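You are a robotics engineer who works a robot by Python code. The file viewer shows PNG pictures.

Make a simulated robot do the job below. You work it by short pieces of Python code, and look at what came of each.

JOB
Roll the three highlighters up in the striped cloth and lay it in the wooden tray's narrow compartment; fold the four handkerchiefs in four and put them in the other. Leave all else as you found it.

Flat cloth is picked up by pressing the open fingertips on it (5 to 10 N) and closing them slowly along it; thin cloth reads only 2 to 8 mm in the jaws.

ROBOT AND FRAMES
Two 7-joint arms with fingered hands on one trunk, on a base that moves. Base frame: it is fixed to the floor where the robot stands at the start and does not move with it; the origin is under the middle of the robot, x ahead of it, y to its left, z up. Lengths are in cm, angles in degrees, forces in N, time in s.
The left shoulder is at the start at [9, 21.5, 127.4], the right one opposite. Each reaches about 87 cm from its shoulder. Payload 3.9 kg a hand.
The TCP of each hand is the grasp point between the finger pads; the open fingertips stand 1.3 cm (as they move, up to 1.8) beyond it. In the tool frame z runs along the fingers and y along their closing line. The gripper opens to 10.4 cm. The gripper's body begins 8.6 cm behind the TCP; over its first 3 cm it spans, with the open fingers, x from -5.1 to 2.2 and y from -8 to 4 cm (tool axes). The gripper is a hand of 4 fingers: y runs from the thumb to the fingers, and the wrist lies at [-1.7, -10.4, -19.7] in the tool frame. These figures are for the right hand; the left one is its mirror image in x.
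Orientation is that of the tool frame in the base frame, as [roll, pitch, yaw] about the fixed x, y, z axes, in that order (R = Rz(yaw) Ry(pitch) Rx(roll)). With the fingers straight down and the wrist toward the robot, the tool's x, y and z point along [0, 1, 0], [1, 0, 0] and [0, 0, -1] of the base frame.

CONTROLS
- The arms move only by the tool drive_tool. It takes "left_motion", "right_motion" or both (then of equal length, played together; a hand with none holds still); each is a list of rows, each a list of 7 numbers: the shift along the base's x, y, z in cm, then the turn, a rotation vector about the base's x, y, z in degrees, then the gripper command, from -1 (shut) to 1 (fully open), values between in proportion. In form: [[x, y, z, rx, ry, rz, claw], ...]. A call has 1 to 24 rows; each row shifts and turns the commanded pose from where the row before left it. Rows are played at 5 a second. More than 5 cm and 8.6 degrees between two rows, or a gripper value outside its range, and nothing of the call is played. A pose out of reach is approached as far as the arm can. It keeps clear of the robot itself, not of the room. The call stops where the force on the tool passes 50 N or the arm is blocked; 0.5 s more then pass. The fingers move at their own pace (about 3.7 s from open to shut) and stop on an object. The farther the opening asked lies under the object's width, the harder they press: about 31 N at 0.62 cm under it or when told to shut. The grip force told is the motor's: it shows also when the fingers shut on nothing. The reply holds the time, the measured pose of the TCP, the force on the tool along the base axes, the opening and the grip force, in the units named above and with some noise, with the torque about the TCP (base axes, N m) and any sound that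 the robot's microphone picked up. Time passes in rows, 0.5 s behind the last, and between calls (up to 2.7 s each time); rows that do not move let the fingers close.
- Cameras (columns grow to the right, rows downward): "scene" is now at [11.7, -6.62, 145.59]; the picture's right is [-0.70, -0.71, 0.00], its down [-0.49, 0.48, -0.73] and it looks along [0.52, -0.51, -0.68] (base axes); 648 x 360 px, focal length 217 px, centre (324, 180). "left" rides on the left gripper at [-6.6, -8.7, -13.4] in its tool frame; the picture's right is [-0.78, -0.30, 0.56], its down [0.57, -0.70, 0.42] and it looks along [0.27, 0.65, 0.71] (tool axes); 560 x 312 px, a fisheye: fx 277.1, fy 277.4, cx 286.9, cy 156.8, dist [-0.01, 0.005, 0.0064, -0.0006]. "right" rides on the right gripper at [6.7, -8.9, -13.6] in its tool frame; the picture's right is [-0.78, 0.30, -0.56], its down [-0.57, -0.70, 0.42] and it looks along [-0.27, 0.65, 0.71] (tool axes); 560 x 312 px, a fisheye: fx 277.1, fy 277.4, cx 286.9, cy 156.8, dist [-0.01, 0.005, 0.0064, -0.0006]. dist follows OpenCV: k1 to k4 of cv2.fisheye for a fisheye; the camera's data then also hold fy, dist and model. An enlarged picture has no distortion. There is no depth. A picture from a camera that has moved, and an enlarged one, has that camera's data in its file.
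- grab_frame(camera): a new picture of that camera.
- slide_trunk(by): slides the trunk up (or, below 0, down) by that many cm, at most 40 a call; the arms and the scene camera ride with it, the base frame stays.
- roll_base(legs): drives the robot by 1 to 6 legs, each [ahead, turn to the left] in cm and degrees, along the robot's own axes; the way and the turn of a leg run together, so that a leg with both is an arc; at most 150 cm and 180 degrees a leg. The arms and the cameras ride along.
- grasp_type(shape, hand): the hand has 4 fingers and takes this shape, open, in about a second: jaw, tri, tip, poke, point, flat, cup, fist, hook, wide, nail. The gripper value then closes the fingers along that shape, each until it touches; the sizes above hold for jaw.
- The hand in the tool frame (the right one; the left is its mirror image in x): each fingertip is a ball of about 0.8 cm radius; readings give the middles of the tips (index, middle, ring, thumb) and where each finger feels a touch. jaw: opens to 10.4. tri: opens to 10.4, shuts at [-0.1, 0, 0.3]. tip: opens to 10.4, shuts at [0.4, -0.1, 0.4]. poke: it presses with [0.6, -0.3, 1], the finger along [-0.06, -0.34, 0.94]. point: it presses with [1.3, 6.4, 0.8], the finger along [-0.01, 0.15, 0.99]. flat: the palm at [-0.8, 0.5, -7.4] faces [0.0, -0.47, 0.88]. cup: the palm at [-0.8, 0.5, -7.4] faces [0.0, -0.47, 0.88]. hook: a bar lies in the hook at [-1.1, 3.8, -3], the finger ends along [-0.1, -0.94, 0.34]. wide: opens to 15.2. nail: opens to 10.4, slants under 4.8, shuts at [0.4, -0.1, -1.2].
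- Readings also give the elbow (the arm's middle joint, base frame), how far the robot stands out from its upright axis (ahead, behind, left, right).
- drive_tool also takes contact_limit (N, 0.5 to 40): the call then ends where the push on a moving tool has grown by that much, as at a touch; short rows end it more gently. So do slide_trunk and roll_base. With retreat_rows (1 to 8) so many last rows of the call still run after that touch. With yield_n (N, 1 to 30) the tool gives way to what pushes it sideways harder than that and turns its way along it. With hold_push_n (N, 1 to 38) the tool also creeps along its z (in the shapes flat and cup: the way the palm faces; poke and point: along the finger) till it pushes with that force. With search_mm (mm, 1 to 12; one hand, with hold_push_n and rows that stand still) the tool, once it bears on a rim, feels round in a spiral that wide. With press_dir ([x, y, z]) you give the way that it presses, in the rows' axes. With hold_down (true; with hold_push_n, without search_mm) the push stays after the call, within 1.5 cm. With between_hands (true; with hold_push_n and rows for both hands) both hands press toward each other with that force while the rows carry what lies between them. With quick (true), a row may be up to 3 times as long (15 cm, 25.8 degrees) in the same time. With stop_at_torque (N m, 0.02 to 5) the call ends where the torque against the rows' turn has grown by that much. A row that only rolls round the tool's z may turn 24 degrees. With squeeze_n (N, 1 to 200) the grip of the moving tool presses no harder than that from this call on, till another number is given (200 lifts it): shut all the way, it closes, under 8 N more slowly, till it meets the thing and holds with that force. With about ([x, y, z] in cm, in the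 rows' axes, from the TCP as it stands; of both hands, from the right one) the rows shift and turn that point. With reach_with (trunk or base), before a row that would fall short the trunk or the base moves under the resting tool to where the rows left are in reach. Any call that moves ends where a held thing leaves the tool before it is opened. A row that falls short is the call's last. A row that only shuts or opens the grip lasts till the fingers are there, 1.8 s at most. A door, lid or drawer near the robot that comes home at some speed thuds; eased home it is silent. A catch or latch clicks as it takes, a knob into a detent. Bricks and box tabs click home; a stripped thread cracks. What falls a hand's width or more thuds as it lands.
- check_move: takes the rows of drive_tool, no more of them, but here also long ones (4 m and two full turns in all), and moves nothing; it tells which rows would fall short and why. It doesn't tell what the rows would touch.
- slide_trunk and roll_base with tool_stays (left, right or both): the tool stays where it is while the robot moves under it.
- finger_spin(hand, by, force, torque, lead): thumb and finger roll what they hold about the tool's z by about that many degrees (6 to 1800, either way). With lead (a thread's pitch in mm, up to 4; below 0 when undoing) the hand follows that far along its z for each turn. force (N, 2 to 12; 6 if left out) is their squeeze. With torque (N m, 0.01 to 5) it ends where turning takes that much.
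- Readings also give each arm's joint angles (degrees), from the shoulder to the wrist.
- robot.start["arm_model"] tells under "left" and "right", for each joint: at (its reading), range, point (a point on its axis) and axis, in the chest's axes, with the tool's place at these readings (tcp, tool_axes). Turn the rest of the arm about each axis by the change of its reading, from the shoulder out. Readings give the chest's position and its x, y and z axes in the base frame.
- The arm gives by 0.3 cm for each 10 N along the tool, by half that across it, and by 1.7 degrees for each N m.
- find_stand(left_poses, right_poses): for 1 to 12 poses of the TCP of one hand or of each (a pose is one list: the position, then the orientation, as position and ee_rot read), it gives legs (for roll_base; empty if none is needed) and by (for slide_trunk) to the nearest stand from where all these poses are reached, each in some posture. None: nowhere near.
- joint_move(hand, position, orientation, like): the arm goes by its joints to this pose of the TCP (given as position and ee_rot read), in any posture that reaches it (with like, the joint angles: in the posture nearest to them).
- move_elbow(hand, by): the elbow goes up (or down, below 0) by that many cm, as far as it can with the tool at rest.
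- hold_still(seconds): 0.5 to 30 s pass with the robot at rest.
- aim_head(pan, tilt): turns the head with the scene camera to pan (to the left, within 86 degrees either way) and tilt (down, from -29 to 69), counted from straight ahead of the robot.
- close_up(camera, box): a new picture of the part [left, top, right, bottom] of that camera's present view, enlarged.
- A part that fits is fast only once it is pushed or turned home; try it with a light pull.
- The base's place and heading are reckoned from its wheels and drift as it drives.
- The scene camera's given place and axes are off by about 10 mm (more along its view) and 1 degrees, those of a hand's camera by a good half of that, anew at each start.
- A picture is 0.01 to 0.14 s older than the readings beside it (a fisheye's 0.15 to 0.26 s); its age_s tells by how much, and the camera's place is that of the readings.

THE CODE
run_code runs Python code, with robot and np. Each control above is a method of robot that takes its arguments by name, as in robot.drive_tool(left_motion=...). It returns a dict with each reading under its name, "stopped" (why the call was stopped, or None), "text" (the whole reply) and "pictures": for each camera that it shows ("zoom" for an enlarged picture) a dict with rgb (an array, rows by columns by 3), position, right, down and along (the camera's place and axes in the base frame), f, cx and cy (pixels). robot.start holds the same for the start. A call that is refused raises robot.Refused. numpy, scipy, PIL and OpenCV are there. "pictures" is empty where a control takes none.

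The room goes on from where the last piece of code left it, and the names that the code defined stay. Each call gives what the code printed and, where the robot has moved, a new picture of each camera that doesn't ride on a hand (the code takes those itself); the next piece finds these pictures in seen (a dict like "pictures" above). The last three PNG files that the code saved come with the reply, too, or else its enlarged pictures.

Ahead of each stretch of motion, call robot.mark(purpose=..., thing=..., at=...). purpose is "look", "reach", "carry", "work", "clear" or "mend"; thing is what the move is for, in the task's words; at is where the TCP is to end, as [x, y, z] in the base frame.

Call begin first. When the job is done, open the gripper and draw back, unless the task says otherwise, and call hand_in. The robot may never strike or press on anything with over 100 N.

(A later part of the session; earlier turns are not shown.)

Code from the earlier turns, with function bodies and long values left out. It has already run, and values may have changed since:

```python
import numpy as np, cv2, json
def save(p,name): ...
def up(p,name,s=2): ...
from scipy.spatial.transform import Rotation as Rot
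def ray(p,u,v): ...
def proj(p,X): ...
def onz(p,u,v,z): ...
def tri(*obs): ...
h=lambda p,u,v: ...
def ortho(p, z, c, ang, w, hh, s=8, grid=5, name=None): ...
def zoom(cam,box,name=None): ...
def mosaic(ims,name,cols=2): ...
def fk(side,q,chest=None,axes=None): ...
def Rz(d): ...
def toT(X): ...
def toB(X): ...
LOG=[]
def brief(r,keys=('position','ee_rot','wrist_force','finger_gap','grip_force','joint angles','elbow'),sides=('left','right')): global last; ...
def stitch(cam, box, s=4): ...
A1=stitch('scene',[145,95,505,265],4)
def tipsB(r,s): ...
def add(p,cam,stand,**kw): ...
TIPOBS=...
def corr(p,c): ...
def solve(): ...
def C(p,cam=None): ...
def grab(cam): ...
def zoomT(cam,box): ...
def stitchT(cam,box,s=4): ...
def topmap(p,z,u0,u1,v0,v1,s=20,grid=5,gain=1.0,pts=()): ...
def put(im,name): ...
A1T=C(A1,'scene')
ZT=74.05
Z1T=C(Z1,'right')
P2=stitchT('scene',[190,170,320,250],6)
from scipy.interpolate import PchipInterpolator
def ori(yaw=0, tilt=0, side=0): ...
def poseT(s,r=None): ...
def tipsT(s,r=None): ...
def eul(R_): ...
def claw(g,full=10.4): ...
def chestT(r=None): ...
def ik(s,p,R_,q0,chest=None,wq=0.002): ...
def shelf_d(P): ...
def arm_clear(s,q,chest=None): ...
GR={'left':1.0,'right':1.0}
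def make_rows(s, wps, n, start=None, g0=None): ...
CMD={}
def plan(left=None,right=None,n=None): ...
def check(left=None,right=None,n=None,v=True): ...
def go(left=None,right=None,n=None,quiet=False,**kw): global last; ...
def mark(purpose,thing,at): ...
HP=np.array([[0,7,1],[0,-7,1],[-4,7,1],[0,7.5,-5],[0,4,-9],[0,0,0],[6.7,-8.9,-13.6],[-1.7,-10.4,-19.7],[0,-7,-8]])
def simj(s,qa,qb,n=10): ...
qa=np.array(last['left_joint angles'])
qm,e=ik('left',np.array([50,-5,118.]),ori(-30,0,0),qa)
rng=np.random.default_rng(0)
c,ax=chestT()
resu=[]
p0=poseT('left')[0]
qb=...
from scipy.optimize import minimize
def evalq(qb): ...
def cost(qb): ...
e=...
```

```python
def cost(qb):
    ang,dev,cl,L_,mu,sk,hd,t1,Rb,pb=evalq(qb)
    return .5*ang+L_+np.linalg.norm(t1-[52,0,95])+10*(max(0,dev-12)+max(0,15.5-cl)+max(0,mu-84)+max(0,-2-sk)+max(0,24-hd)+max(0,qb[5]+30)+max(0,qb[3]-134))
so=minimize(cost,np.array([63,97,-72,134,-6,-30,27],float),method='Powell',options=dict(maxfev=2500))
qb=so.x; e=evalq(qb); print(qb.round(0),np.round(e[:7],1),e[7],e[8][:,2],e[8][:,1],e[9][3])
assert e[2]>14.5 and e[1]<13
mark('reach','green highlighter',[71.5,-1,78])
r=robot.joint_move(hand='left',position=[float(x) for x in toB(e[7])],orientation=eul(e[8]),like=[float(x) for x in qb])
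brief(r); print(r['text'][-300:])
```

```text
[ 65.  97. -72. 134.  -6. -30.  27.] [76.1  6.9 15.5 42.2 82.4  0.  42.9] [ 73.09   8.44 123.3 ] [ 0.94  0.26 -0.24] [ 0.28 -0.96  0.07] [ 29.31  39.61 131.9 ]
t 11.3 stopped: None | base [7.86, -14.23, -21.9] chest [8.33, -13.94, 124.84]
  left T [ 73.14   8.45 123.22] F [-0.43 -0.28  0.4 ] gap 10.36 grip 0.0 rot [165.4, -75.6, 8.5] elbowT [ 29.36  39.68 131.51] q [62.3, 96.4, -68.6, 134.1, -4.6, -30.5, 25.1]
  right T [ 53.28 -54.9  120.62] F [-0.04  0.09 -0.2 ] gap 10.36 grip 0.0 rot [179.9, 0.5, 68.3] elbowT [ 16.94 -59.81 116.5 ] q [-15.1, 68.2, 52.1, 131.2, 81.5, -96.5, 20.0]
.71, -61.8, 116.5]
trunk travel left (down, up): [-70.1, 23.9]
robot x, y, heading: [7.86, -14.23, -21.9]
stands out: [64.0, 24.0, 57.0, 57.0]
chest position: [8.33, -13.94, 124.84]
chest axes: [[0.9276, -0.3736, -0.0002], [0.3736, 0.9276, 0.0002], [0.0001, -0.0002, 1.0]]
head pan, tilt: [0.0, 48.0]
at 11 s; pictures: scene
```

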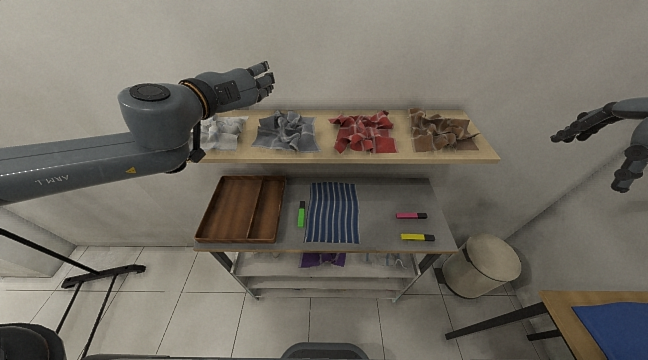

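```python
HPR=np.array([[1.2,6,.3,1],[-3.5,6,0,1],[0,-6,0,1],[1.2,5,-5,1.5],[-3.5,5,-5,1.5],[1,2.5,-9,2],[-3.5,2.5,-9,2],[0,-6,-7,2],[6.7,-8.9,-13.6,2],[-1.7,-4.5,-12,4],[-1.7,-10.4,-19.7,5]])
def handpts(s,p,R_): return (HPR[:,:3]*([-1,1,1] if s=='left' else 1))@R_.T+p
def check(left=None,right=None,n=None,v=False):
    out,paths=plan(left,right,n)
    print(robot.check_move(**out)['text'])
    for s,(pp,rr) in paths.items():
        q=np.array(last[s+'_joint angles']);mn=99;me=0;mh=99;lo=999
        for p,R_ in zip(pp,rr):
            q,e=ik(s,p,R_,q); cl,el,wr=arm_clear(s,q); mn=min(mn,cl); me=max(me,e)
            H=handpts(s,p,R_); mh=min(mh,(shelf_d(H)-HPR[:,3]).min()); lo=min(lo,(H[7:,2]-HPR[7:,3]).min())
            if v: print('   ',p,q.round(0),'e %.1f cl %.1f'%(e,cl),el.round(0))
        print(s,'shelf clearance arm %.1f hand %.1f; lowest body z %.1f; ikerr %.2f'%(mn,mh,lo,me),'q',q.round(0),'elbow',el,'wrist',wr)
    if len(paths)==2:
        d=[(np.linalg.norm(handpts('left',pl,Rl)[:,None]-handpts('right',pr,Rr)[None],axis=-1)-HPR[:,3][:,None]-HPR[:,3][None]).min() for pl,Rl,pr,Rr in zip(*paths['left'],*paths['right'])]
        print('hand-hand clearance %.1f'%min(d))
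print(topmap(A1T,ZT+1.25,64,80,-4,3,s=1).shape)
put(np.hstack([topmap(P2,ZT+1.25,62,80,-5,5,s=35,grid=1,gain=1.4),topmap(Z1T,ZT+1.25,62,80,-5,5,s=35,grid=1,gain=1.4)]),'a.png')
put(topmap(A1T,ZT+.1,55,92,-28,3,s=22,grid=2,gain=1.4),'b.png')
g=claw(3.8)
wl=[(7,[61,6,115],ori(-80,5,35),.6),(15,[58,3,90],ori(-90,0,15),0),(21,[69,-0.5,80.5],ori(-90),g),(23,[71.6,-0.9,78.5],ori(-90),g)]
wr=[(7,[55,-51,108],ori(0),.6),(14,[58,-45,88],ori(0),0),(21,[69.5,-42.6,80],ori(1),g),(23,[70.8,-42.6,78.5],ori(1),g)]
check(wl,wr,v=True)
```

```text
(16, 7, 3)
left hand would fall short: row 6 (row 6: joint 4, 6 at its end (1 is at the shoulder); short by 1.0 cm and 2.0 degrees; another posture of the arm reaches the last pose; with reach_with the robot looks for a place from which the rows are in reach)
left fingertips at the last pose, as now bent (base frame): [[62.7, -32.7, 78.3], [64.8, -33.6, 78.2], [67.0, -34.5, 78.6], [68.2, -22.1, 78.5]]
right fingertips at the last pose, as now bent (base frame): [[55.6, -67.0, 78.2], [54.8, -69.2, 78.1], [54.0, -71.4, 78.5], [44.0, -63.8, 78.4]]
    [ 73.14   8.45 123.22] [ 62.  96. -69. 134.  -5. -30.  25.] e 0.0 cl 21.7 [ 29.  40. 131.]
    [ 70.81   8.11 122.78] [ 66. 101. -70. 139.   9. -28.  21.] e 0.0 cl 24.0 [ 27.  40. 133.]
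    [ 68.57   7.77 122.01] [ 49. 103. -49. 143.  28. -28.  10.] e 0.0 cl 25.6 [ 26.  40. 133.]
    [ 66.5    7.42 120.97] [ 24.  14.  -0. 143.  32. -95. -58.] e 0.0 cl 22.6 [ 35.  18. 101.]
    [ 64.65   7.07 119.7 ] [  28.   -2.    3.  143.   26. -109.  -65.] e 0.0 cl 22.5 [ 36.  10. 100.]
    [ 63.08   6.72 118.25] [  28.   -4.    5.  143.   28. -114.  -63.] e 0.3 cl 22.4 [ 36.   9. 101.]
    [ 61.84   6.36 116.66] [  26.    2.    4.  143.   36. -114.  -56.] e 0.6 cl 22.1 [ 36.  12. 100.]
    [ 61.   6. 115.] [  24.    4.    4.  143.   41. -114.  -53.] e 0.6 cl 21.9 [ 35.  14. 100.]
    [ 60.39   5.64 112.86] [  21.    5.    3.  143.   42. -114.  -53.] e 0.3 cl 21.6 [33. 14. 99.]
    [ 59.83   5.3  109.97] [  16.    4.    1.  143.   43. -113.  -55.] e 0.0 cl 21.0 [31. 14. 98.]
    [ 59.32   4.95 106.56] [  11.    4.   -0.  142.   42. -111.  -58.] e 0.0 cl 18.9 [29. 14. 97.]
    [ 58.87   4.6  102.88] [   7.    4.   -2.  139.   42. -108.  -61.] e 0.0 cl 16.2 [26. 14. 97.]
    [58.51  4.24 99.15] [   3.    5.   -5.  137.   41. -105.  -65.] e 0.0 cl 13.7 [24. 15. 96.]
    [58.23  3.85 95.6 ] [   0.    5.   -6.  133.   40. -102.  -68.] e 0.0 cl 11.4 [23. 15. 96.]
    [58.06  3.44 92.47] [  -1.    5.   -8.  129.   40. -100.  -70.] e 0.0 cl 9.6 [22. 15. 96.]
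    [58.  3. 90.] [ -1.   5.  -9. 126.  40. -99. -70.] e 0.0 cl 8.3 [22. 15. 96.]
    [58.61  2.46 88.02] [  0.   5.  -9. 121.  40. -98. -70.] e 0.0 cl 6.5 [23. 15. 96.]
    [60.19  1.8  86.22] [  4.   5.  -9. 113.  40. -98. -70.] e 0.0 cl 3.7 [25. 14. 96.]
    [62.39  1.11 84.58] [ 10.   4.  -9. 105.  41. -97. -69.] e 0.0 cl 0.5 [28. 14. 97.]
    [64.83  0.45 83.09] [ 16.   4.  -8.  95.  43. -95. -70.] e 0.0 cl -1.7 [31. 14. 98.]
    [67.16 -0.11 81.74] [ 21.   4.  -8.  85.  44. -93. -71.] e 0.0 cl -1.0 [34. 13. 99.]
    [69.  -0.5 80.5] [ 26.   4.  -8.  77.  45. -90. -72.] e 0.0 cl 0.2 [ 36.  13. 100.]
    [70.38 -0.74 79.42] [ 29.   4.  -8.  71.  45. -88. -74.] e 0.0 cl 1.3 [ 37.  13. 101.]
    [71.6 -0.9 78.5] [ 32.   5.  -8.  65.  46. -85. -76.] e 0.0 cl 2.1 [ 38.  13. 102.]
left shelf clearance arm -1.7 hand -1.8; lowest body z 83.5; ikerr 0.64 q [ 32.   5.  -8.  65.  46. -85. -76.] elbow [ 38.48  12.62 101.93] wrist [73.28  9.54 98.16]
    [ 53.28 -54.9  120.62] [-15.  68.  52. 131.  82. -96.  20.] e 0.0 cl 36.4 [ 17. -60. 116.]
    [ 53.45 -54.46 119.25] [-16.  67.  51. 133.  80. -95.  20.] e 0.0 cl 35.2 [ 17. -60. 116.]
    [ 53.65 -53.98 117.72] [-17.  66.  49. 134.  78. -93.  21.] e 0.0 cl 33.9 [ 16. -59. 115.]
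    [ 53.88 -53.46 116.03] [-19.  64.  47. 135.  76. -91.  21.] e 0.0 cl 32.4 [ 15. -59. 115.]
    [ 54.13 -52.9  114.2 ] [-20.  63.  44. 137.  73. -89.  21.] e 0.0 cl 30.9 [ 15. -59. 114.]
    [ 54.4  -52.3  112.24] [-21.  61.  41. 138.  70. -87.  22.] e 0.0 cl 29.3 [ 14. -58. 113.]
    [ 54.69 -51.66 110.17] [-23.  60.  38. 139.  66. -84.  22.] e 0.0 cl 27.6 [ 14. -58. 113.]
    [ 55. -51. 108.] [-24.  59.  34. 139.  63. -81.  23.] e 0.0 cl 25.9 [ 13. -58. 112.]
    [ 55.31 -50.23 105.47] [-25.  58.  29. 140.  58. -78.  24.] e 0.0 cl 24.0 [ 13. -57. 112.]
    [ 55.64 -49.32 102.45] [-26.  57.  23. 139.  52. -74.  25.] e 0.0 cl 22.0 [ 12. -57. 111.]
    [ 55.99 -48.34  99.16] [-26.  56.  16. 138.  46. -70.  26.] e 0.0 cl 20.0 [ 12. -56. 111.]
    [ 56.38 -47.35  95.85] [-25.  54.  10. 136.  40. -67.  27.] e 0.0 cl 18.2 [ 12. -56. 110.]
    [ 56.84 -46.41  92.73] [-24.  52.   4. 134.  34. -64.  28.] e 0.0 cl 16.8 [ 12. -55. 108.]
    [ 57.37 -45.61  90.04] [-23.  50.  -1. 130.  30. -61.  28.] e 0.0 cl 15.8 [ 13. -54. 107.]
    [ 58. -45.  88.] [-21.  49.  -5. 128.  27. -60.  28.] e 0.0 cl 15.0 [ 13. -53. 106.]
    [ 59.03 -44.51  86.46] [-18.  47.  -8. 124.  25. -59.  29.] e 0.0 cl 14.0 [ 14. -53. 105.]
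    [ 60.62 -44.02  85.1 ] [-15.  46. -11. 120.  24. -58.  29.] e 0.0 cl 12.4 [ 16. -52. 105.]
    [ 62.56 -43.58  83.89] [-10.  45. -13. 116.  23. -57.  28.] e 0.0 cl 10.6 [ 18. -52. 104.]
    [ 64.63 -43.18  82.8 ] [ -6.  43. -15. 111.  23. -56.  28.] e 0.0 cl 8.7 [ 20. -51. 103.]
    [ 66.62 -42.88  81.81] [ -2.  42. -17. 106.  23. -55.  27.] e 0.0 cl 7.1 [ 22. -51. 103.]
    [ 68.31 -42.67  80.88] [  1.  40. -19. 102.  23. -54.  26.] e 0.0 cl 5.8 [ 23. -50. 102.]
    [ 69.5 -42.6  80. ] [  4.  39. -20.  98.  23. -53.  26.] e 0.0 cl 5.3 [ 25. -50. 102.]
    [ 70.26 -42.6   79.2 ] [  5.  39. -20.  95.  23. -52.  25.] e 0.0 cl 5.1 [ 25. -49. 102.]
    [ 70.8 -42.6  78.5] [  6.  38. -21.  93.  23. -51.  25.] e 0.0 cl 5.2 [ 26. -49. 102.]
right shelf clearance arm 5.1 hand 5.1; lowest body z 83.5; ikerr 0.00 q [  6.  38. -21.  93.  23. -51.  25.] elbow [ 25.88 -48.84 101.8 ] wrist [ 60.39 -44.46  98.16]
hand-hand clearance 28.9
at 11 s; pictures: scene, a.png, b.png
```

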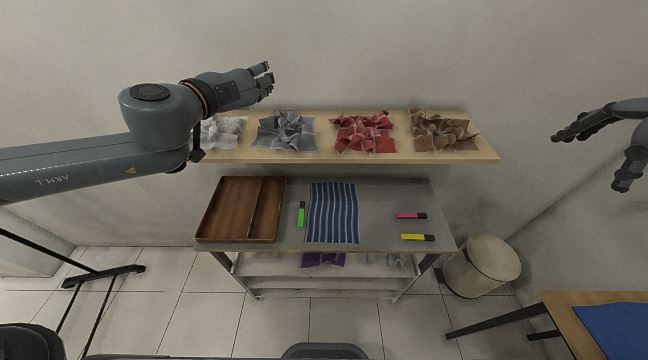

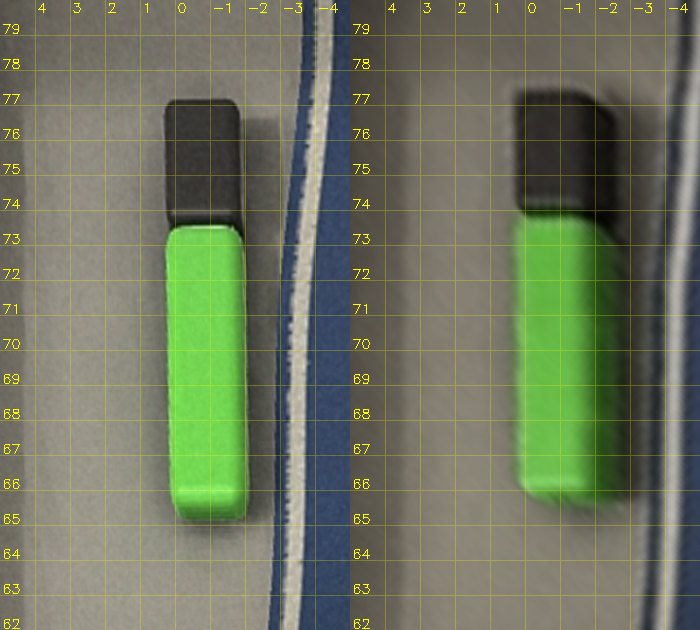

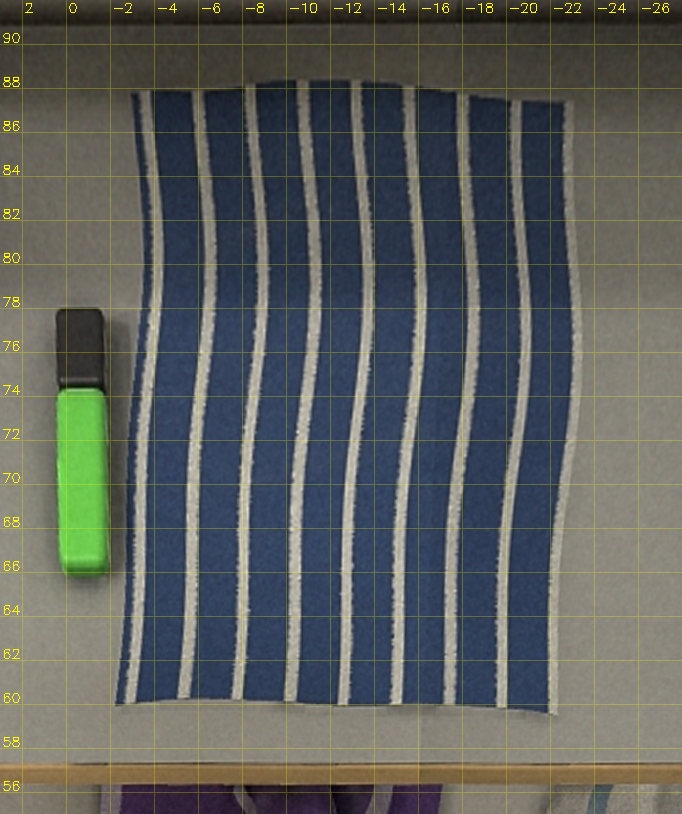

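```python
wl=[(9,[60,-1,116],ori(-85,5,18),.6),(15,[57.5,-1,91],ori(-90,5,15),0),(19,[61,-1,81],ori(-90,8,15),g),(22,[68.5,-0.9,78.6],ori(-89,3,5),g),(24,[71.4,-0.85,78.2],ori(-89),g)]
wr=[(8,[55,-51,108],ori(0),.6),(15,[58,-45,88],ori(0),0),(22,[69.5,-42.6,80],ori(1),g),(24,[70.8,-42.6,78.2],ori(1),g)]
check(wl,wr)
```

```text
Traceback (most recent call last):
  File "code19", line 4, in <module>
    check(wl,wr)
    ~~~~~^^^^^^^
  File "code18", line 5, in check
    out,paths=plan(left,right,n)
              ~~~~^^^^^^^^^^^^^^
  File "code12", line 54, in plan
    assert md<=4.99 and mr<=8.59,(s,md,mr)
           ^^^^^^^^^^^^^^^^^^^^^
AssertionError: ('left', np.float64(5.177400305836114), np.float64(10.02981008576358))
at 11 s; pictures: none, as the robot has not moved
```

```python
def dense(s,wps,tt):
    p0,Ra=CMD.get(s) or poseT(s)
    ts=[0]+[w[0] for w in wps]; P=[p0]+[np.array(w[1],float) for w in wps]; Rs=[Ra]+[w[2] for w in wps]; G=[GR[s]]+[w[3] for w in wps]
    for i in range(1,len(ts)):
        if Rs[i] is None: Rs[i]=Rs[i-1]
        if G[i] is None: G[i]=G[i-1]
    if ts[-1]<tt[-1]-1e-9: ts.append(tt[-1]);P.append(P[-1]);Rs.append(Rs[-1]);G.append(G[-1])
    pp=PchipInterpolator(ts,np.array(P))(tt); gg=np.interp(tt,ts,G)
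    rv=np.array([Rot.from_matrix(R_@Ra.T).as_rotvec() for R_ in Rs]); rr=Rot.from_rotvec(PchipInterpolator(ts,rv)(tt)).as_matrix()@Ra
    return pp,rr,gg
def plan(left=None,right=None,n=None,v=4.0,w=7.5,gs=0.11,hold=0,ease=True):
    W={s:x for s,x in (('left',left),('right',right)) if x}
    T=max(x[-1][0] for x in W.values()); tt=np.linspace(0,T,401); cst=np.zeros(400)
    for s,x in W.items():
        pp,rr,gg=dense(s,x,tt)
        cst=np.maximum(cst,np.linalg.norm(np.diff(pp,axis=0),axis=1)/v)
        cst=np.maximum(cst,np.degrees(Rot.from_matrix(rr[1:]@rr[:-1].transpose(0,2,1)).magnitude())/w)
        cst=np.maximum(cst,np.abs(np.diff(gg))/gs)
    cum=np.concatenate([[0],np.cumsum(cst+1e-9)])
    if n is None: n=max(1,int(np.ceil(cum[-1]+(1 if ease and cum[-1]>1.5 else 0))))
    wt=np.ones(n)
    if ease and n>=3: wt[0]=wt[-1]=.5
    tq=np.interp(np.concatenate([[0],np.cumsum(wt)])/wt.sum()*cum[-1],cum,tt); tq[-1]=T
    tq=np.concatenate([tq,[T]*hold]); out={};paths={}
    for s,x in W.items():
        pp,rr,gg=dense(s,x,tq); rows=[]
        for i in range(len(tq)-1):
            d=toB(pp[i+1]-pp[i]); w_=toB(np.degrees(Rot.from_matrix(rr[i+1]@rr[i].T).as_rotvec()))
            rows.append([float(a) for a in (*d,*w_,gg[i+1])])
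        a=np.array(rows); assert np.linalg.norm(a[:,:3],axis=1).max()<=4.99 and np.linalg.norm(a[:,3:6],axis=1).max()<=8.59
        out[s+'_motion']=rows; paths[s]=(pp,rr)
    return out,paths
PK=('n','v','w','gs','hold','ease')
def check(left=None,right=None,verbose=False,**kw):
    out,paths=plan(left,right,**kw); n=len(list(out.values())[0]); print('rows',n)
    o2=out
    if n>24:
        idx=np.round(np.linspace(0,n,25)).astype(int); o2={}
        for s,(pp,rr) in paths.items():
            o2[s+'_motion']=[[float(a) for a in (*toB(pp[j]-pp[i]),*toB(np.degrees(Rot.from_matrix(rr[j]@rr[i].T).as_rotvec())),0)] for i,j in zip(idx[:-1],idx[1:])]
    print('\n'.join(l for l in robot.check_move(**o2)['text'].split('\n') if 'fingertips at' not in l))
    for s,(pp,rr) in paths.items():
        q=np.array(last[s+'_joint angles']);mn=99;me=0;mh=99;lo=999
        for p,R_ in zip(pp,rr):
            q,e=ik(s,p,R_,q); cl,el,wr_=arm_clear(s,q); mn=min(mn,cl); me=max(me,e)
            H=handpts(s,p,R_); mh=min(mh,(shelf_d(H)-HPR[:,3]).min()); lo=min(lo,(H[7:,2]-HPR[7:,3]).min())
            if verbose: print('   ',p,q.round(0),'e %.1f cl %.1f'%(e,cl),el.round(0))
        print(s,'shelf clearance arm %.1f hand %.1f; lowest body z %.1f; ikerr %.2f'%(mn,mh,lo,me),'q',q.round(0),'elbow',el,'wrist',wr_)
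    if len(paths)==2:
        d=[(np.linalg.norm(handpts('left',pl,Rl)[:,None]-handpts('right',pr,Rr)[None],axis=-1)-HPR[:,3][:,None]-HPR[:,3][None]).min() for pl,Rl,pr,Rr in zip(*paths['left'],*paths['right'])]
        print('hand-hand clearance %.1f'%min(d))
def go(left=None,right=None,quiet=False,**kw):
    global last
    pk={k:kw.pop(k) for k in PK if k in kw}
    out,paths=plan(left,right,**pk); n=len(list(out.values())[0]); k=int(np.ceil(n/24)); cuts=np.round(np.linspace(0,n,k+1)).astype(int)
    for a,b in zip(cuts[:-1],cuts[1:]):
        r=robot.drive_tool(**{m:rows[a:b] for m,rows in out.items()},**kw); last=r
        LOG.append({k_:v_ for k_,v_ in r.items() if k_!='pictures'})
        bad=max(np.linalg.norm(poseT(s)[0]-paths[s][0][b]) for s in paths)>2.5
        if r['stopped'] or (bad and not kw.get('hold_push_n')): break
    for s,(pp,rr) in paths.items():
        GR[s]=out[s+'_motion'][b-1][6]
        err=poseT(s)[0]-pp[b]
        if r['stopped'] or kw.get('hold_push_n') or np.linalg.norm(err)>1: CMD.pop(s,None)
        else: CMD[s]=(pp[b],rr[b])
        if not quiet: print(s,'rows',b,'/',n,'err',err,'rot err',np.degrees(Rot.from_matrix(poseT(s)[1]@rr[b].T).as_rotvec()))
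    if not quiet: brief(r,sides=list(paths))
    extra=[l for l in r['text'].split('\n') if l.split(':')[0] not in robot.start and not l.startswith('at ')]
    if extra: print('  >>',extra)
    return r
check(wl,wr,v=4.8,w=8.3)
```

```text
rows 20
every row is in reach
left shelf clearance arm -0.8 hand 2.5; lowest body z 83.2; ikerr 0.00 q [ 58.  39. -77.  70. 111. -47. -66.] elbow [ 45.62  24.34 114.65] wrist [72.9   9.62 97.86]
right shelf clearance arm 5.2 hand 5.2; lowest body z 83.2; ikerr 0.00 q [  6.  37. -21.  92.  23. -50.  25.] elbow [ 25.89 -48.68 101.69] wrist [ 60.39 -44.46  97.86]
hand-hand clearance 29.0
at 11 s; pictures: scene
```

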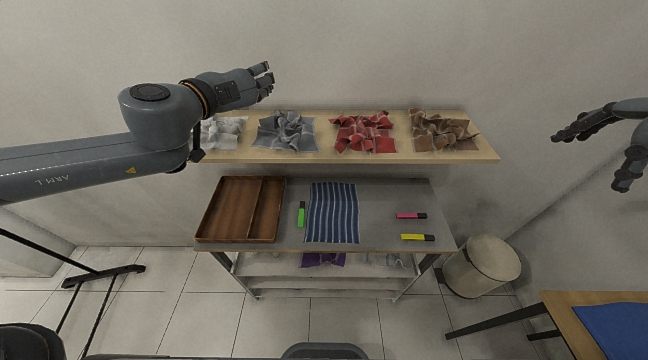

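```python
mark('reach','pink and green highlighters',[70.8,-42.6,78.2])
r=go(wl[:3],[(8,[55,-51,108],ori(0),.6),(14,[58,-45,88],ori(0),0),(19,[66,-42.8,80.5],ori(1),g)],v=4.5,w=8)
print(r['left_fingertips'],r['right_fingertips'])
check([(1,[68.5,-0.9,78.6],ori(-89,3,5),g),(1.5,[71.4,-0.85,78.2],ori(-89),g)])
```

```text
left rows 18 / 18 err [-0.13  0.04  0.09] rot err [ 0.08 -0.05  0.29]
right rows 18 / 18 err [-0.07  0.02  0.1 ] rot err [-0.    0.1   0.01]
t 15.4 stopped: None | base [7.85, -14.23, -21.9] chest [8.29, -13.96, 124.87]
  left T [60.87 -0.96 81.09] F [-0.15 -0.17  0.6 ] gap 3.66 grip 0.0 rot [171.8, -14.9, -19.6] elbowT [ 41.07  33.41 121.69] q [63.6, 63.9, -103.1, 113.1, 77.5, -5.7, -34.6]
  right T [ 65.93 -42.78  80.6 ] F [ 0.37 -0.39  0.1 ] gap 5.07 grip 0.0 rot [-179.9, 0.0, 69.0] elbowT [ 21.22 -50.87 102.71] q [-3.1, 42.3, -18.5, 105.5, 22.1, -53.3, 28.1]
  >> ["left joints allow a turn about the tool's z of: [0.0, 0.0]", "right joints allow a turn about the tool's z of: [190.0, -200.0]"]
[[-0.93, 2.58, 0.41], [1.13, 2.65, 0.47], [3.16, 2.7, -0.04], [0.04, -2.63, 0.26]] [[1.13, 4.51, 0.73], [-1.11, 2.31, 0.24], [-3.17, 3.22, 0.07], [0.08, -1.87, 0.13]]
rows 4
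every row is in reach
left shelf clearance arm -1.2 hand 2.5; lowest body z 83.2; ikerr 0.00 q [ 61.  40. -81.  69. 116. -45. -68.] elbow [ 46.21  24.02 115.8 ] wrist [72.9   9.62 97.85]
at 16 s; pictures: scene
```

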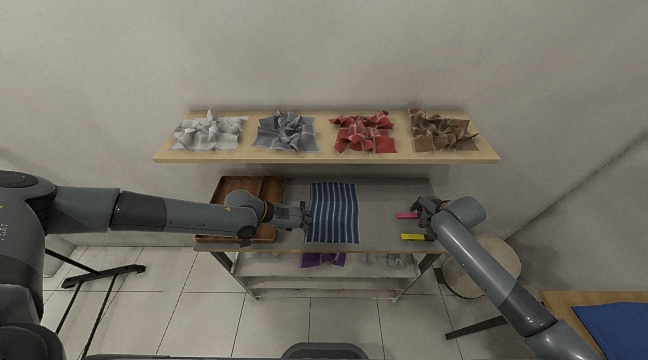

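```python
print(r['text'])
L=grab('left');R=grab('right');up(L,'l.png');up(R,'r.png')
z=zoomT('scene',[380,170,490,250]);save(z,'a.png')
```

```text
clock: 15.4
left_position: [56.08, -23.7, 81.09]
left_ee_rot: [171.8, -14.9, -19.6]
left_wrist_force: [-0.2, -0.1, 0.6]
left_moment: [0.06, -0.04, 0.02]
left_finger_gap: 3.66
left_grip_force: 0.0
left_shape: jaw
left_fingertips: [[-0.93, 2.58, 0.41], [1.13, 2.65, 0.47], [3.16, 2.7, -0.04], [0.04, -2.63, 0.26]]
left_joint angles: [63.6, 63.9, -103.1, 113.1, 77.5, -5.7, -34.6]
left_elbow: [50.6, 15.59, 121.69]
right_position: [45.1, -64.37, 80.6]
right_ee_rot: [-179.9, 0.0, 69.0]
right_wrist_force: [0.2, -0.5, 0.1]
right_moment: [0.08, 0.02, 0.03]
right_finger_gap: 5.07
right_grip_force: 0.0
right_shape: jaw
right_fingertips: [[1.13, 4.51, 0.73], [-1.11, 2.31, 0.24], [-3.17, 3.22, 0.07], [0.08, -1.87, 0.13]]
right_joint angles: [-3.1, 42.3, -18.5, 105.5, 22.1, -53.3, 28.1]
right_elbow: [0.61, -55.11, 102.71]
left joints allow a turn about the tool's z of: [0.0, 0.0]
right joints allow a turn about the tool's z of: [190.0, -200.0]
trunk travel left (down, up): [-70.1, 23.9]
robot x, y, heading: [7.85, -14.23, -21.9]
stands out: [59.0, 24.0, 51.0, 49.0]
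chest position: [8.29, -13.96, 124.87]
chest axes: [[0.9276, -0.3735, 0.0002], [0.3735, 0.9276, 0.0003], [-0.0003, -0.0002, 1.0]]
head pan, tilt: [0.0, 48.0]
at 16 s; pictures: l.png, r.png, a.png
```

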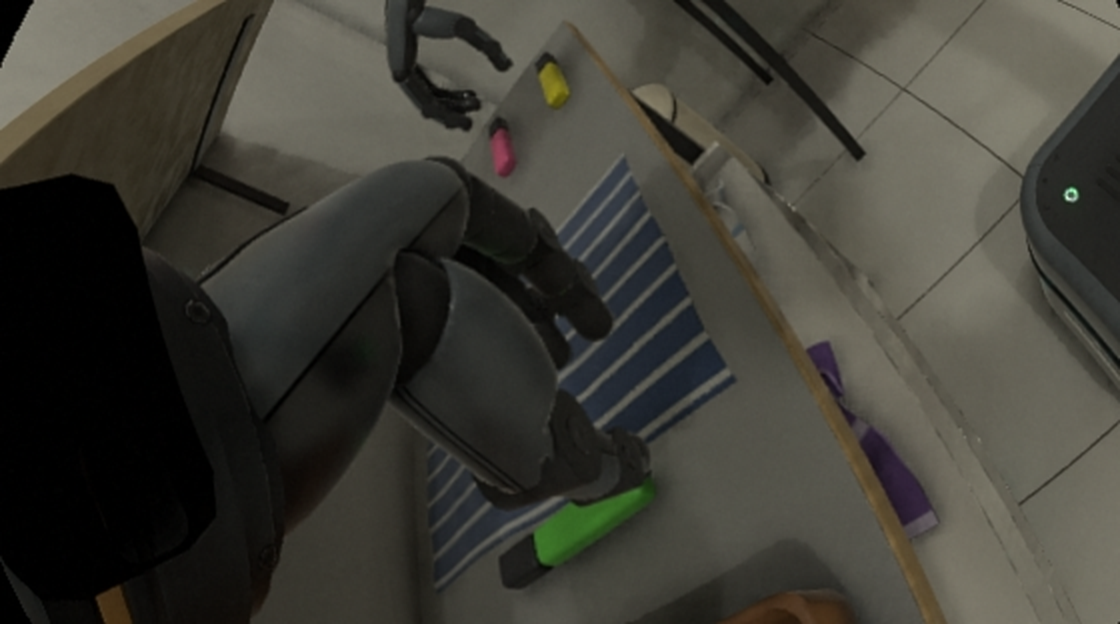

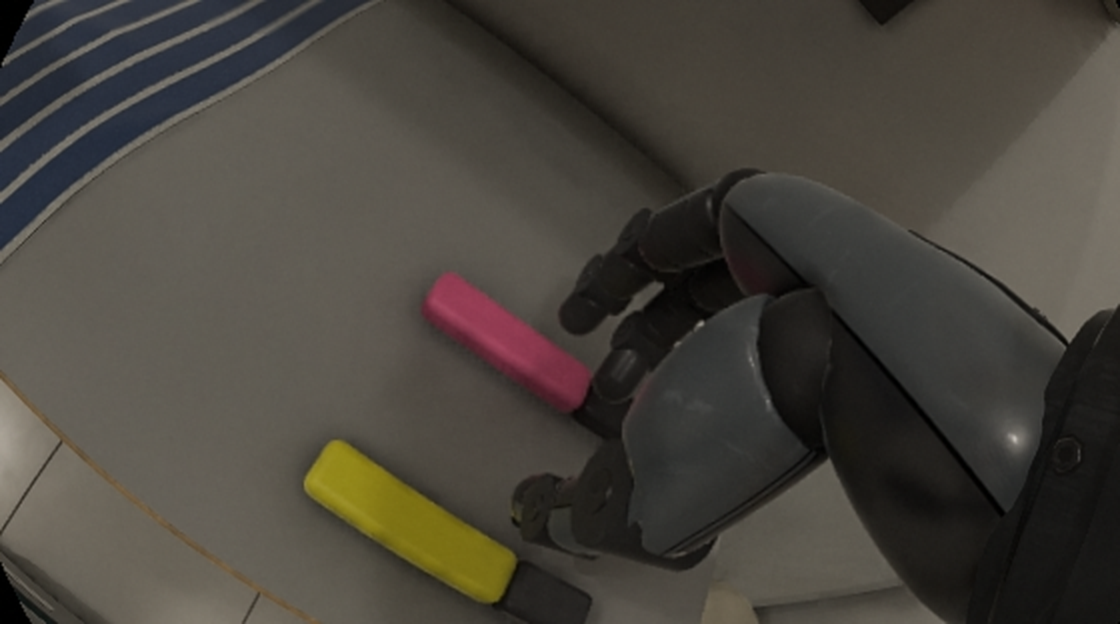

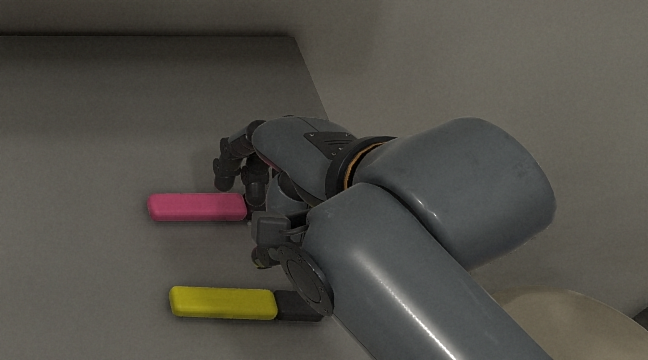

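```python
HPR[-1,3]=5.8
mark('reach','green highlighter',[71.4,-0.85,77.5])
r=robot.move_elbow(hand='left',by=-19); brief(r); print(r['left_fingertips'],r['right_fingertips'])
Lz=zoomT('left',[60,0,200,140]); save(Lz,'a.png')
print('bracket',tri((L,198/2,172/2),(R,885/2,-300/2))[0], onz(L,245/2,20/2,105.2), onz(L,198/2,172/2,105.2))
for nm,pc,pxs in [('pink',R,[(437,292),(575,395)]),('yel',R,[(320,463),(505,578)]),('green',L,[(652,487),(505,562)])]:
    print(nm,[onz(pc,u/2,v/2,ZT+1.1) for u,v in pxs])
put(np.hstack([topmap(R,ZT+1.25,58,75,-51,-33,s=30,grid=1,gain=1.4),topmap(L,ZT+1.25,62,79,-9,9,s=30,grid=1,gain=1.4)]),'b.png')
```

```text
t 17.9 stopped: None | base [7.86, -14.23, -21.9] chest [8.29, -13.96, 124.85]
  left T [60.92 -0.95 81.09] F [-0.13  0.06  0.1 ] gap 3.81 grip 0.1 rot [171.5, -14.8, -19.5] elbowT [ 27.2   29.87 102.61] q [9.6, 40.8, -34.9, 110.9, 66.8, -53.0, -60.4]
  right T [ 65.94 -42.79  80.55] F [0.09 0.04 0.2 ] gap 3.74 grip 0.0 rot [-179.9, 0.0, 68.9] elbowT [ 21.3  -50.83 102.7 ] q [-3.1, 42.2, -18.5, 105.5, 22.0, -53.2, 28.1]
[[-0.84, 2.69, 0.39], [1.07, 2.78, 0.44], [3.16, 2.7, -0.04], [0.04, -2.68, 0.36]] [[0.96, 2.7, 0.47], [-1.05, 2.79, 0.42], [-3.23, 2.69, 0.0], [0.01, -2.76, 0.3]]
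bracket [ 82.06 -34.64 102.17] [ 72.2  -48.54 105.2 ] [ 96.54 -54.96 105.2 ]
pink [array([ 70.86, -37.17,  75.15]), array([ 70.59, -44.66,  75.15])]
yel [array([ 62.14, -36.89,  75.15]), array([ 61.88, -44.74,  75.15])]
green [array([64.24, -0.04, 75.15]), array([75.69, -1.39, 75.15])]
at 18 s; pictures: scene, a.png, b.png
```

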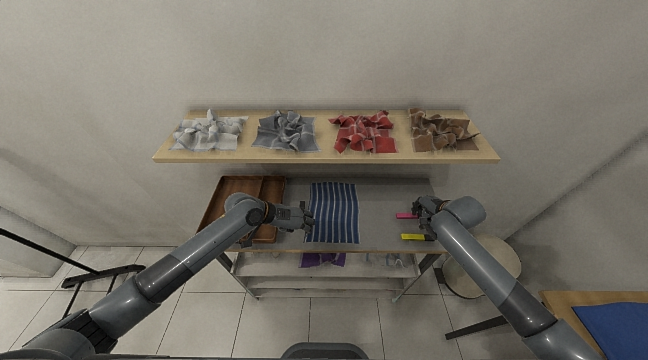

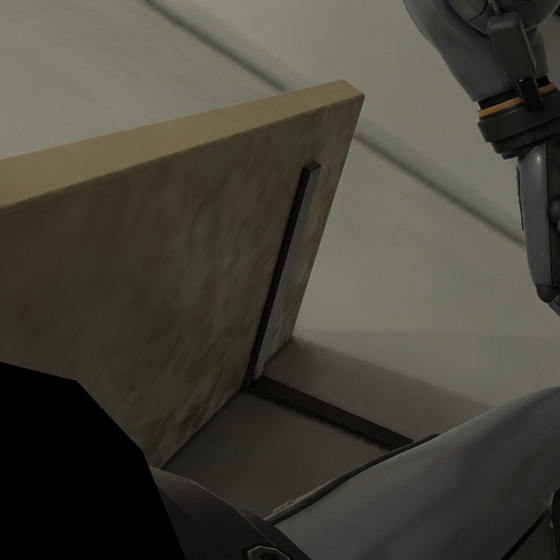

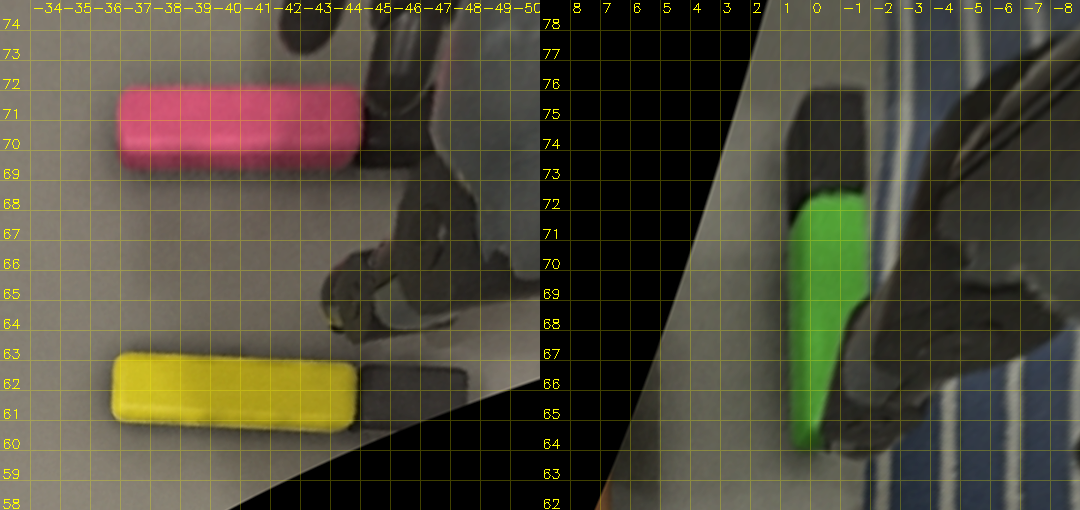

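```python
Y1=zoom('left',[260,0,420,160]); Y2=zoom('left',[270,130,430,290]); Y3=zoom('left',[180,170,320,310]); Y4=zoom('right',[0,0,240,200])
mosaic([np.clip(y['rgb']*1.5,0,255).astype(np.uint8) for y in (Y1,Y2,Y3,Y4)],'a.png')
R2=last
print(proj(Y2,tipsB(R2,'left')))
```

```text
[[ 44.8  140.1 ]
 [-16.96 182.58]
 [-93.88 225.46]
 [ 89.8  374.57]]
at 18 s; pictures: a.png
```

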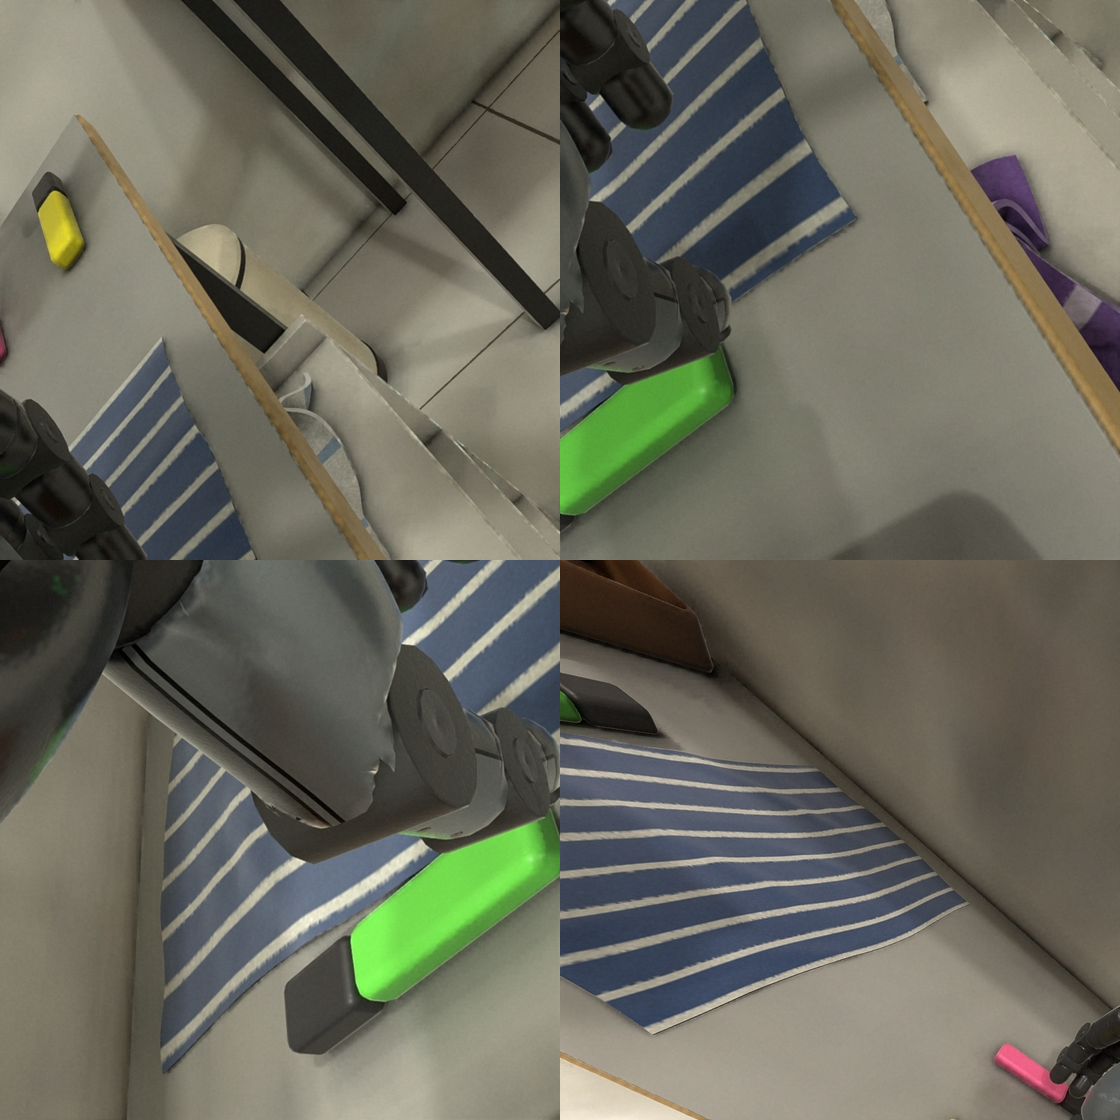

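```python
add(Y1,'left',2,tFR=(78,115),cFR=(162,337)); add(Y2,'left',2,cFL=(298,220)); add(Y3,'left',2,cBL=(164,512)); add(Y4,'right',2,cFR=(92,474),cBR=(406,343),cBL=(260,205))
tl=tipsB(R2,'left'); TIPOBS+=[(Y2,'left',tl[0],85,100,.08),(Y2,'left',tl[1],27,145,.08)]
(CAL,bb,zz,VV,XX),sol=solve()
print(CAL,bb,zz,VV)
for n,X in XX.items(): print(n,toT(X),end='; ')
A1T=C(A1,'scene'); L=grab('left'); R=grab('right')
put(np.hstack([topmap(R,zz[0]+1.25,58,79,-51,-33,s=25,grid=1,gain=1.4),topmap(L,zz[0]+1.25,58,79,-6,4,s=25,grid=1,gain=1.4),topmap(A1T,zz[0]+1.25,58,79,-6,4,s=25,grid=1,gain=1.4),topmap(A1T,zz[0]+1.25,58,79,-51,-33,s=25,grid=1,gain=1.4)]),'b.png')
```

```text
right 1 cBL 0.6760754800547552
right 1 cBR 0.4532591228956838
right 1 rFR 0.34517646318797923
right 1 bFL 0.24534592601352173
left 1 rFR 0.22357359809362326
left 2 tFR 0.5979449356135328
right 2 cBL 0.7323173458550518
tip scene [ 0.03  0.13 -0.08]
tip scene [ 0.01  0.15 -0.18]
tip scene [ 0.07  0.16 -0.03]
tip scene [-0.23 -0.   -0.13]
tip scene [-0.15  0.08 -0.26]
tip scene [-0.31  0.12 -0.28]
tip right [-0.12 -0.12 -0.01]
tip right [ 0.06 -0.    0.05]
tip left [0.01 0.07 0.01]
tip left [-0.12  0.11 -0.14]
tip left [-0.01 -0.04  0.06]
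tip left [-0.08 -0.   -0.04]
{'scene': array([ 0.39,  0.48, -1.74, -0.04, -0.63, -0.31]), 'left': array([-1.02,  0.58, -1.54, -0.76,  0.22, -0.02]), 'right': array([ 0.06, -0.01,  0.48, -0.13,  0.09,  0.46])} [-0.   -0.12 -0.76] [ 73.39 106.94] {('left', 0): array([ 0.17,  0.03, -0.05]), ('left', 1): array([ 0.09, -0.16, -0.47]), ('left', 2): array([-0.3 ,  0.19, -0.12]), ('right', 0): array([0.16, 0.14, 0.09]), ('right', 1): array([0.27, 0.03, 0.08]), ('right', 2): array([ 0.06, -0.03,  0.46])}
bFL [ 70.38 -33.61 107.07]; bFR [ 71.29 -51.7  107.06]; cBL [88.68 -2.98 73.52]; cBR [ 87.93 -22.76  73.57]; cFL [60.29 -2.31 73.53]; cFR [ 59.74 -22.28  73.68]; gBR [ 87.27  -6.77 106.91]; gFL [ 72.64  11.1  107.03]; gFR [ 70.4   -8.9  106.97]; rBL [ 86.32 -10.35 107.03]; rFR [ 70.28 -29.77 106.94]; sBL [ 91.41  36.61 106.94]; sBR [ 92.03 -55.87 106.95]; sFL [ 67.54  36.28 106.94]; sFR [ 67.92 -55.73 106.94]; tBR [ 91.93 -55.9   73.39]; tFL [57.42 36.36 73.39]; tFR [ 57.61 -55.98  73.37]; wBR [ 87.7   15.23 107.  ]; wFL [ 70.6   33.38 107.11]; wFR [ 70.51  14.81 106.89];
at 18 s; pictures: b.png
```

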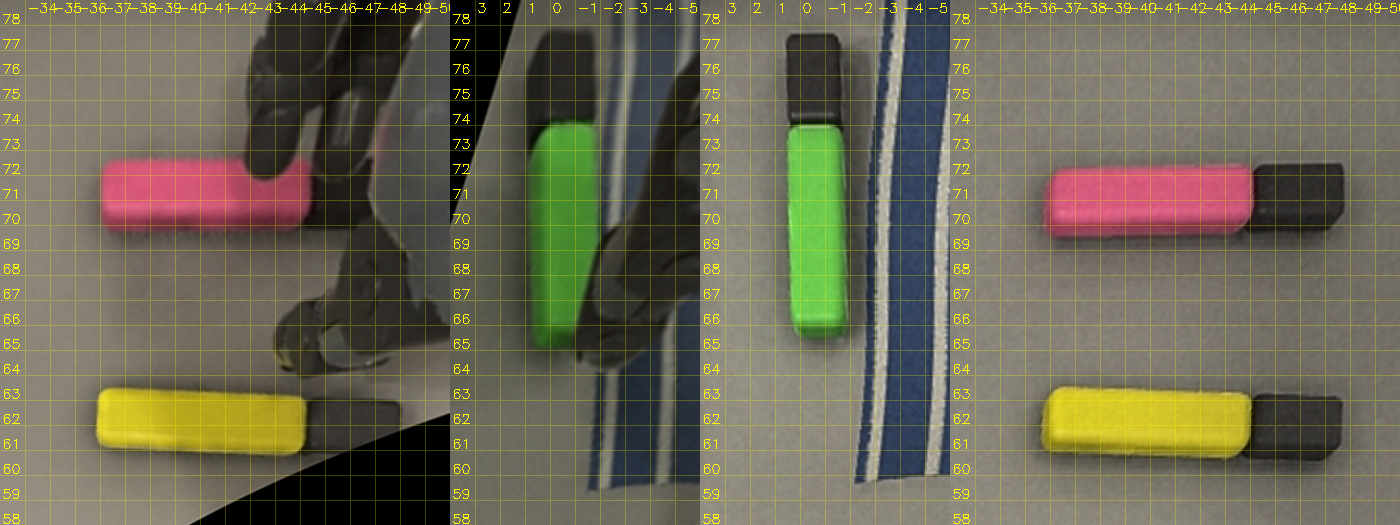

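```python
ZT=73.6
CMD.pop('left',None)
mark('reach','pink highlighter',[71.1,-42.6,75])
r=go(right=[(1,[70.3,-42.6,78.2],ori(1),g),(1.6,[71.1,-42.6,76.3],ori(1),g)],v=2.5)
def press(sides,f,rows=4,grip=None,**kw):
    global last
    out={}
    for s in sides:
        gg=np.linspace(GR[s],GR[s] if grip is None else grip,rows+1)[1:]
        out[s+'_motion']=[[0,0,0,0,0,0,float(x)] for x in gg]; GR[s]=float(gg[-1]); CMD.pop(s,None)
    r=robot.drive_tool(**out,hold_push_n=f,**kw); last=r; LOG.append({k_:v_ for k_,v_ in r.items() if k_!='pictures'})
    brief(r,sides=sides); extra(r)
    for s in sides: print('  tips',s,tipsT(s).round(2).tolist())
    return r
def extra(r):
    e=[l for l in r['text'].split('\n') if l.split(':')[0] not in robot.start and not l.startswith('at ') and 'joints allow' not in l]
    if e: print('  >>',e)
r=press(['right'],3,5)
R=zoomT('right',[210,110,370,300]); save(R,'a.png')
```

```text
right rows 4 / 4 err [-0.05  0.01  0.01] rot err [ 0.1   0.2  -0.09]
t 19.0 stopped: None | base [7.85, -14.23, -21.9] chest [8.33, -13.96, 124.84]
  right T [ 71.05 -42.59  76.31] F [-0.07  0.19  0.2 ] gap 3.77 grip 0.0 rot [-179.8, -0.1, 68.9] elbowT [ 26.44 -48.4  101.6 ] q [7.2, 37.0, -22.9, 88.6, 22.2, -47.5, 25.5]
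  >> ["right joints allow a turn about the tool's z of: [140.0, -100.0]"]
t 20.3 stopped: None | base [7.86, -14.23, -21.9] chest [8.32, -13.94, 124.84]
  right T [ 71.07 -42.59  75.75] F [-0.11 -0.26  0.8 ] gap 3.77 grip 0.0 rot [-179.9, 0.0, 68.8] elbowT [ 26.48 -48.19 101.49] q [7.3, 36.6, -23.1, 87.6, 21.8, -46.6, 25.4]
  >> ['left_mean force: [-0.32, -0.15, 0.01]', 'right_mean force: [-0.02, -0.05, 0.18]', 'right_touch: [-, -, -, [0.36, -3.25, 1.39]]']
  tips right [[73.75, -41.6, 75.28], [73.87, -43.61, 75.33], [73.8, -45.79, 75.75], [68.31, -42.62, 75.45]]
at 20 s; pictures: scene, a.png
```

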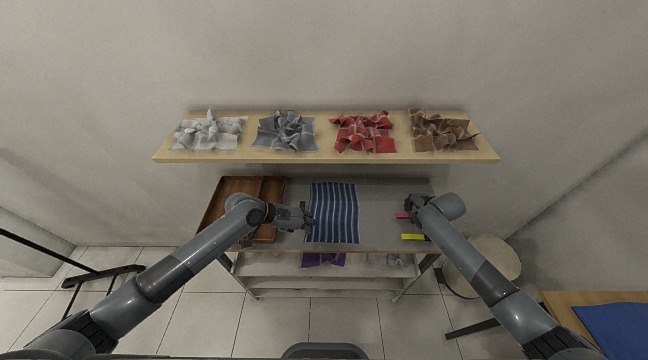

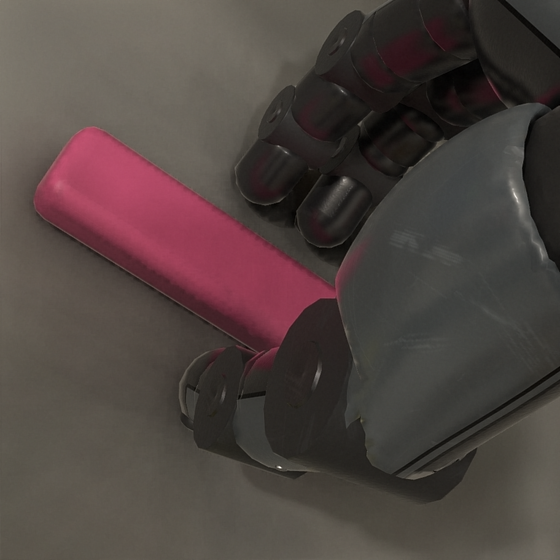

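```python
ZT=74.3
r=press(['right'],2.5,7,grip=claw(1.2),squeeze_n=8)
R=zoomT('right',[210,110,370,300]); save(R,'a.png')
print(r['right_fingertips'])
```

```text
t 22.7 stopped: None | base [7.86, -14.23, -21.9] chest [8.31, -13.92, 124.84]
  right T [ 71.06 -42.55  75.74] F [ 0.09 -0.5   3.1 ] gap 2.15 grip 8.3 rot [180.0, -0.1, 68.8] elbowT [ 26.39 -48.22 101.49] q [7.2, 36.5, -23.1, 87.5, 21.8, -46.4, 25.5]
  >> ['left_mean force: [-0.33, -0.16, 0.01]', 'right_mean force: [-0.21, -0.12, 2.64]', 'right_touch: [[0.99, 1.33, 0.78], [-1.02, 1.26, 0.34], [-3.12, 1.16, 0.1], [0.13, -1.12, 0.24]]']
  tips right [[72.75, -41.78, 75.35], [72.82, -43.68, 75.32], [72.93, -45.69, 75.62], [69.23, -42.56, 75.55]]
[[0.75, 1.7, 0.39], [-1.15, 1.74, 0.42], [-3.16, 1.82, 0.11], [0.02, -1.83, 0.19]]
at 23 s; pictures: scene, a.png
```

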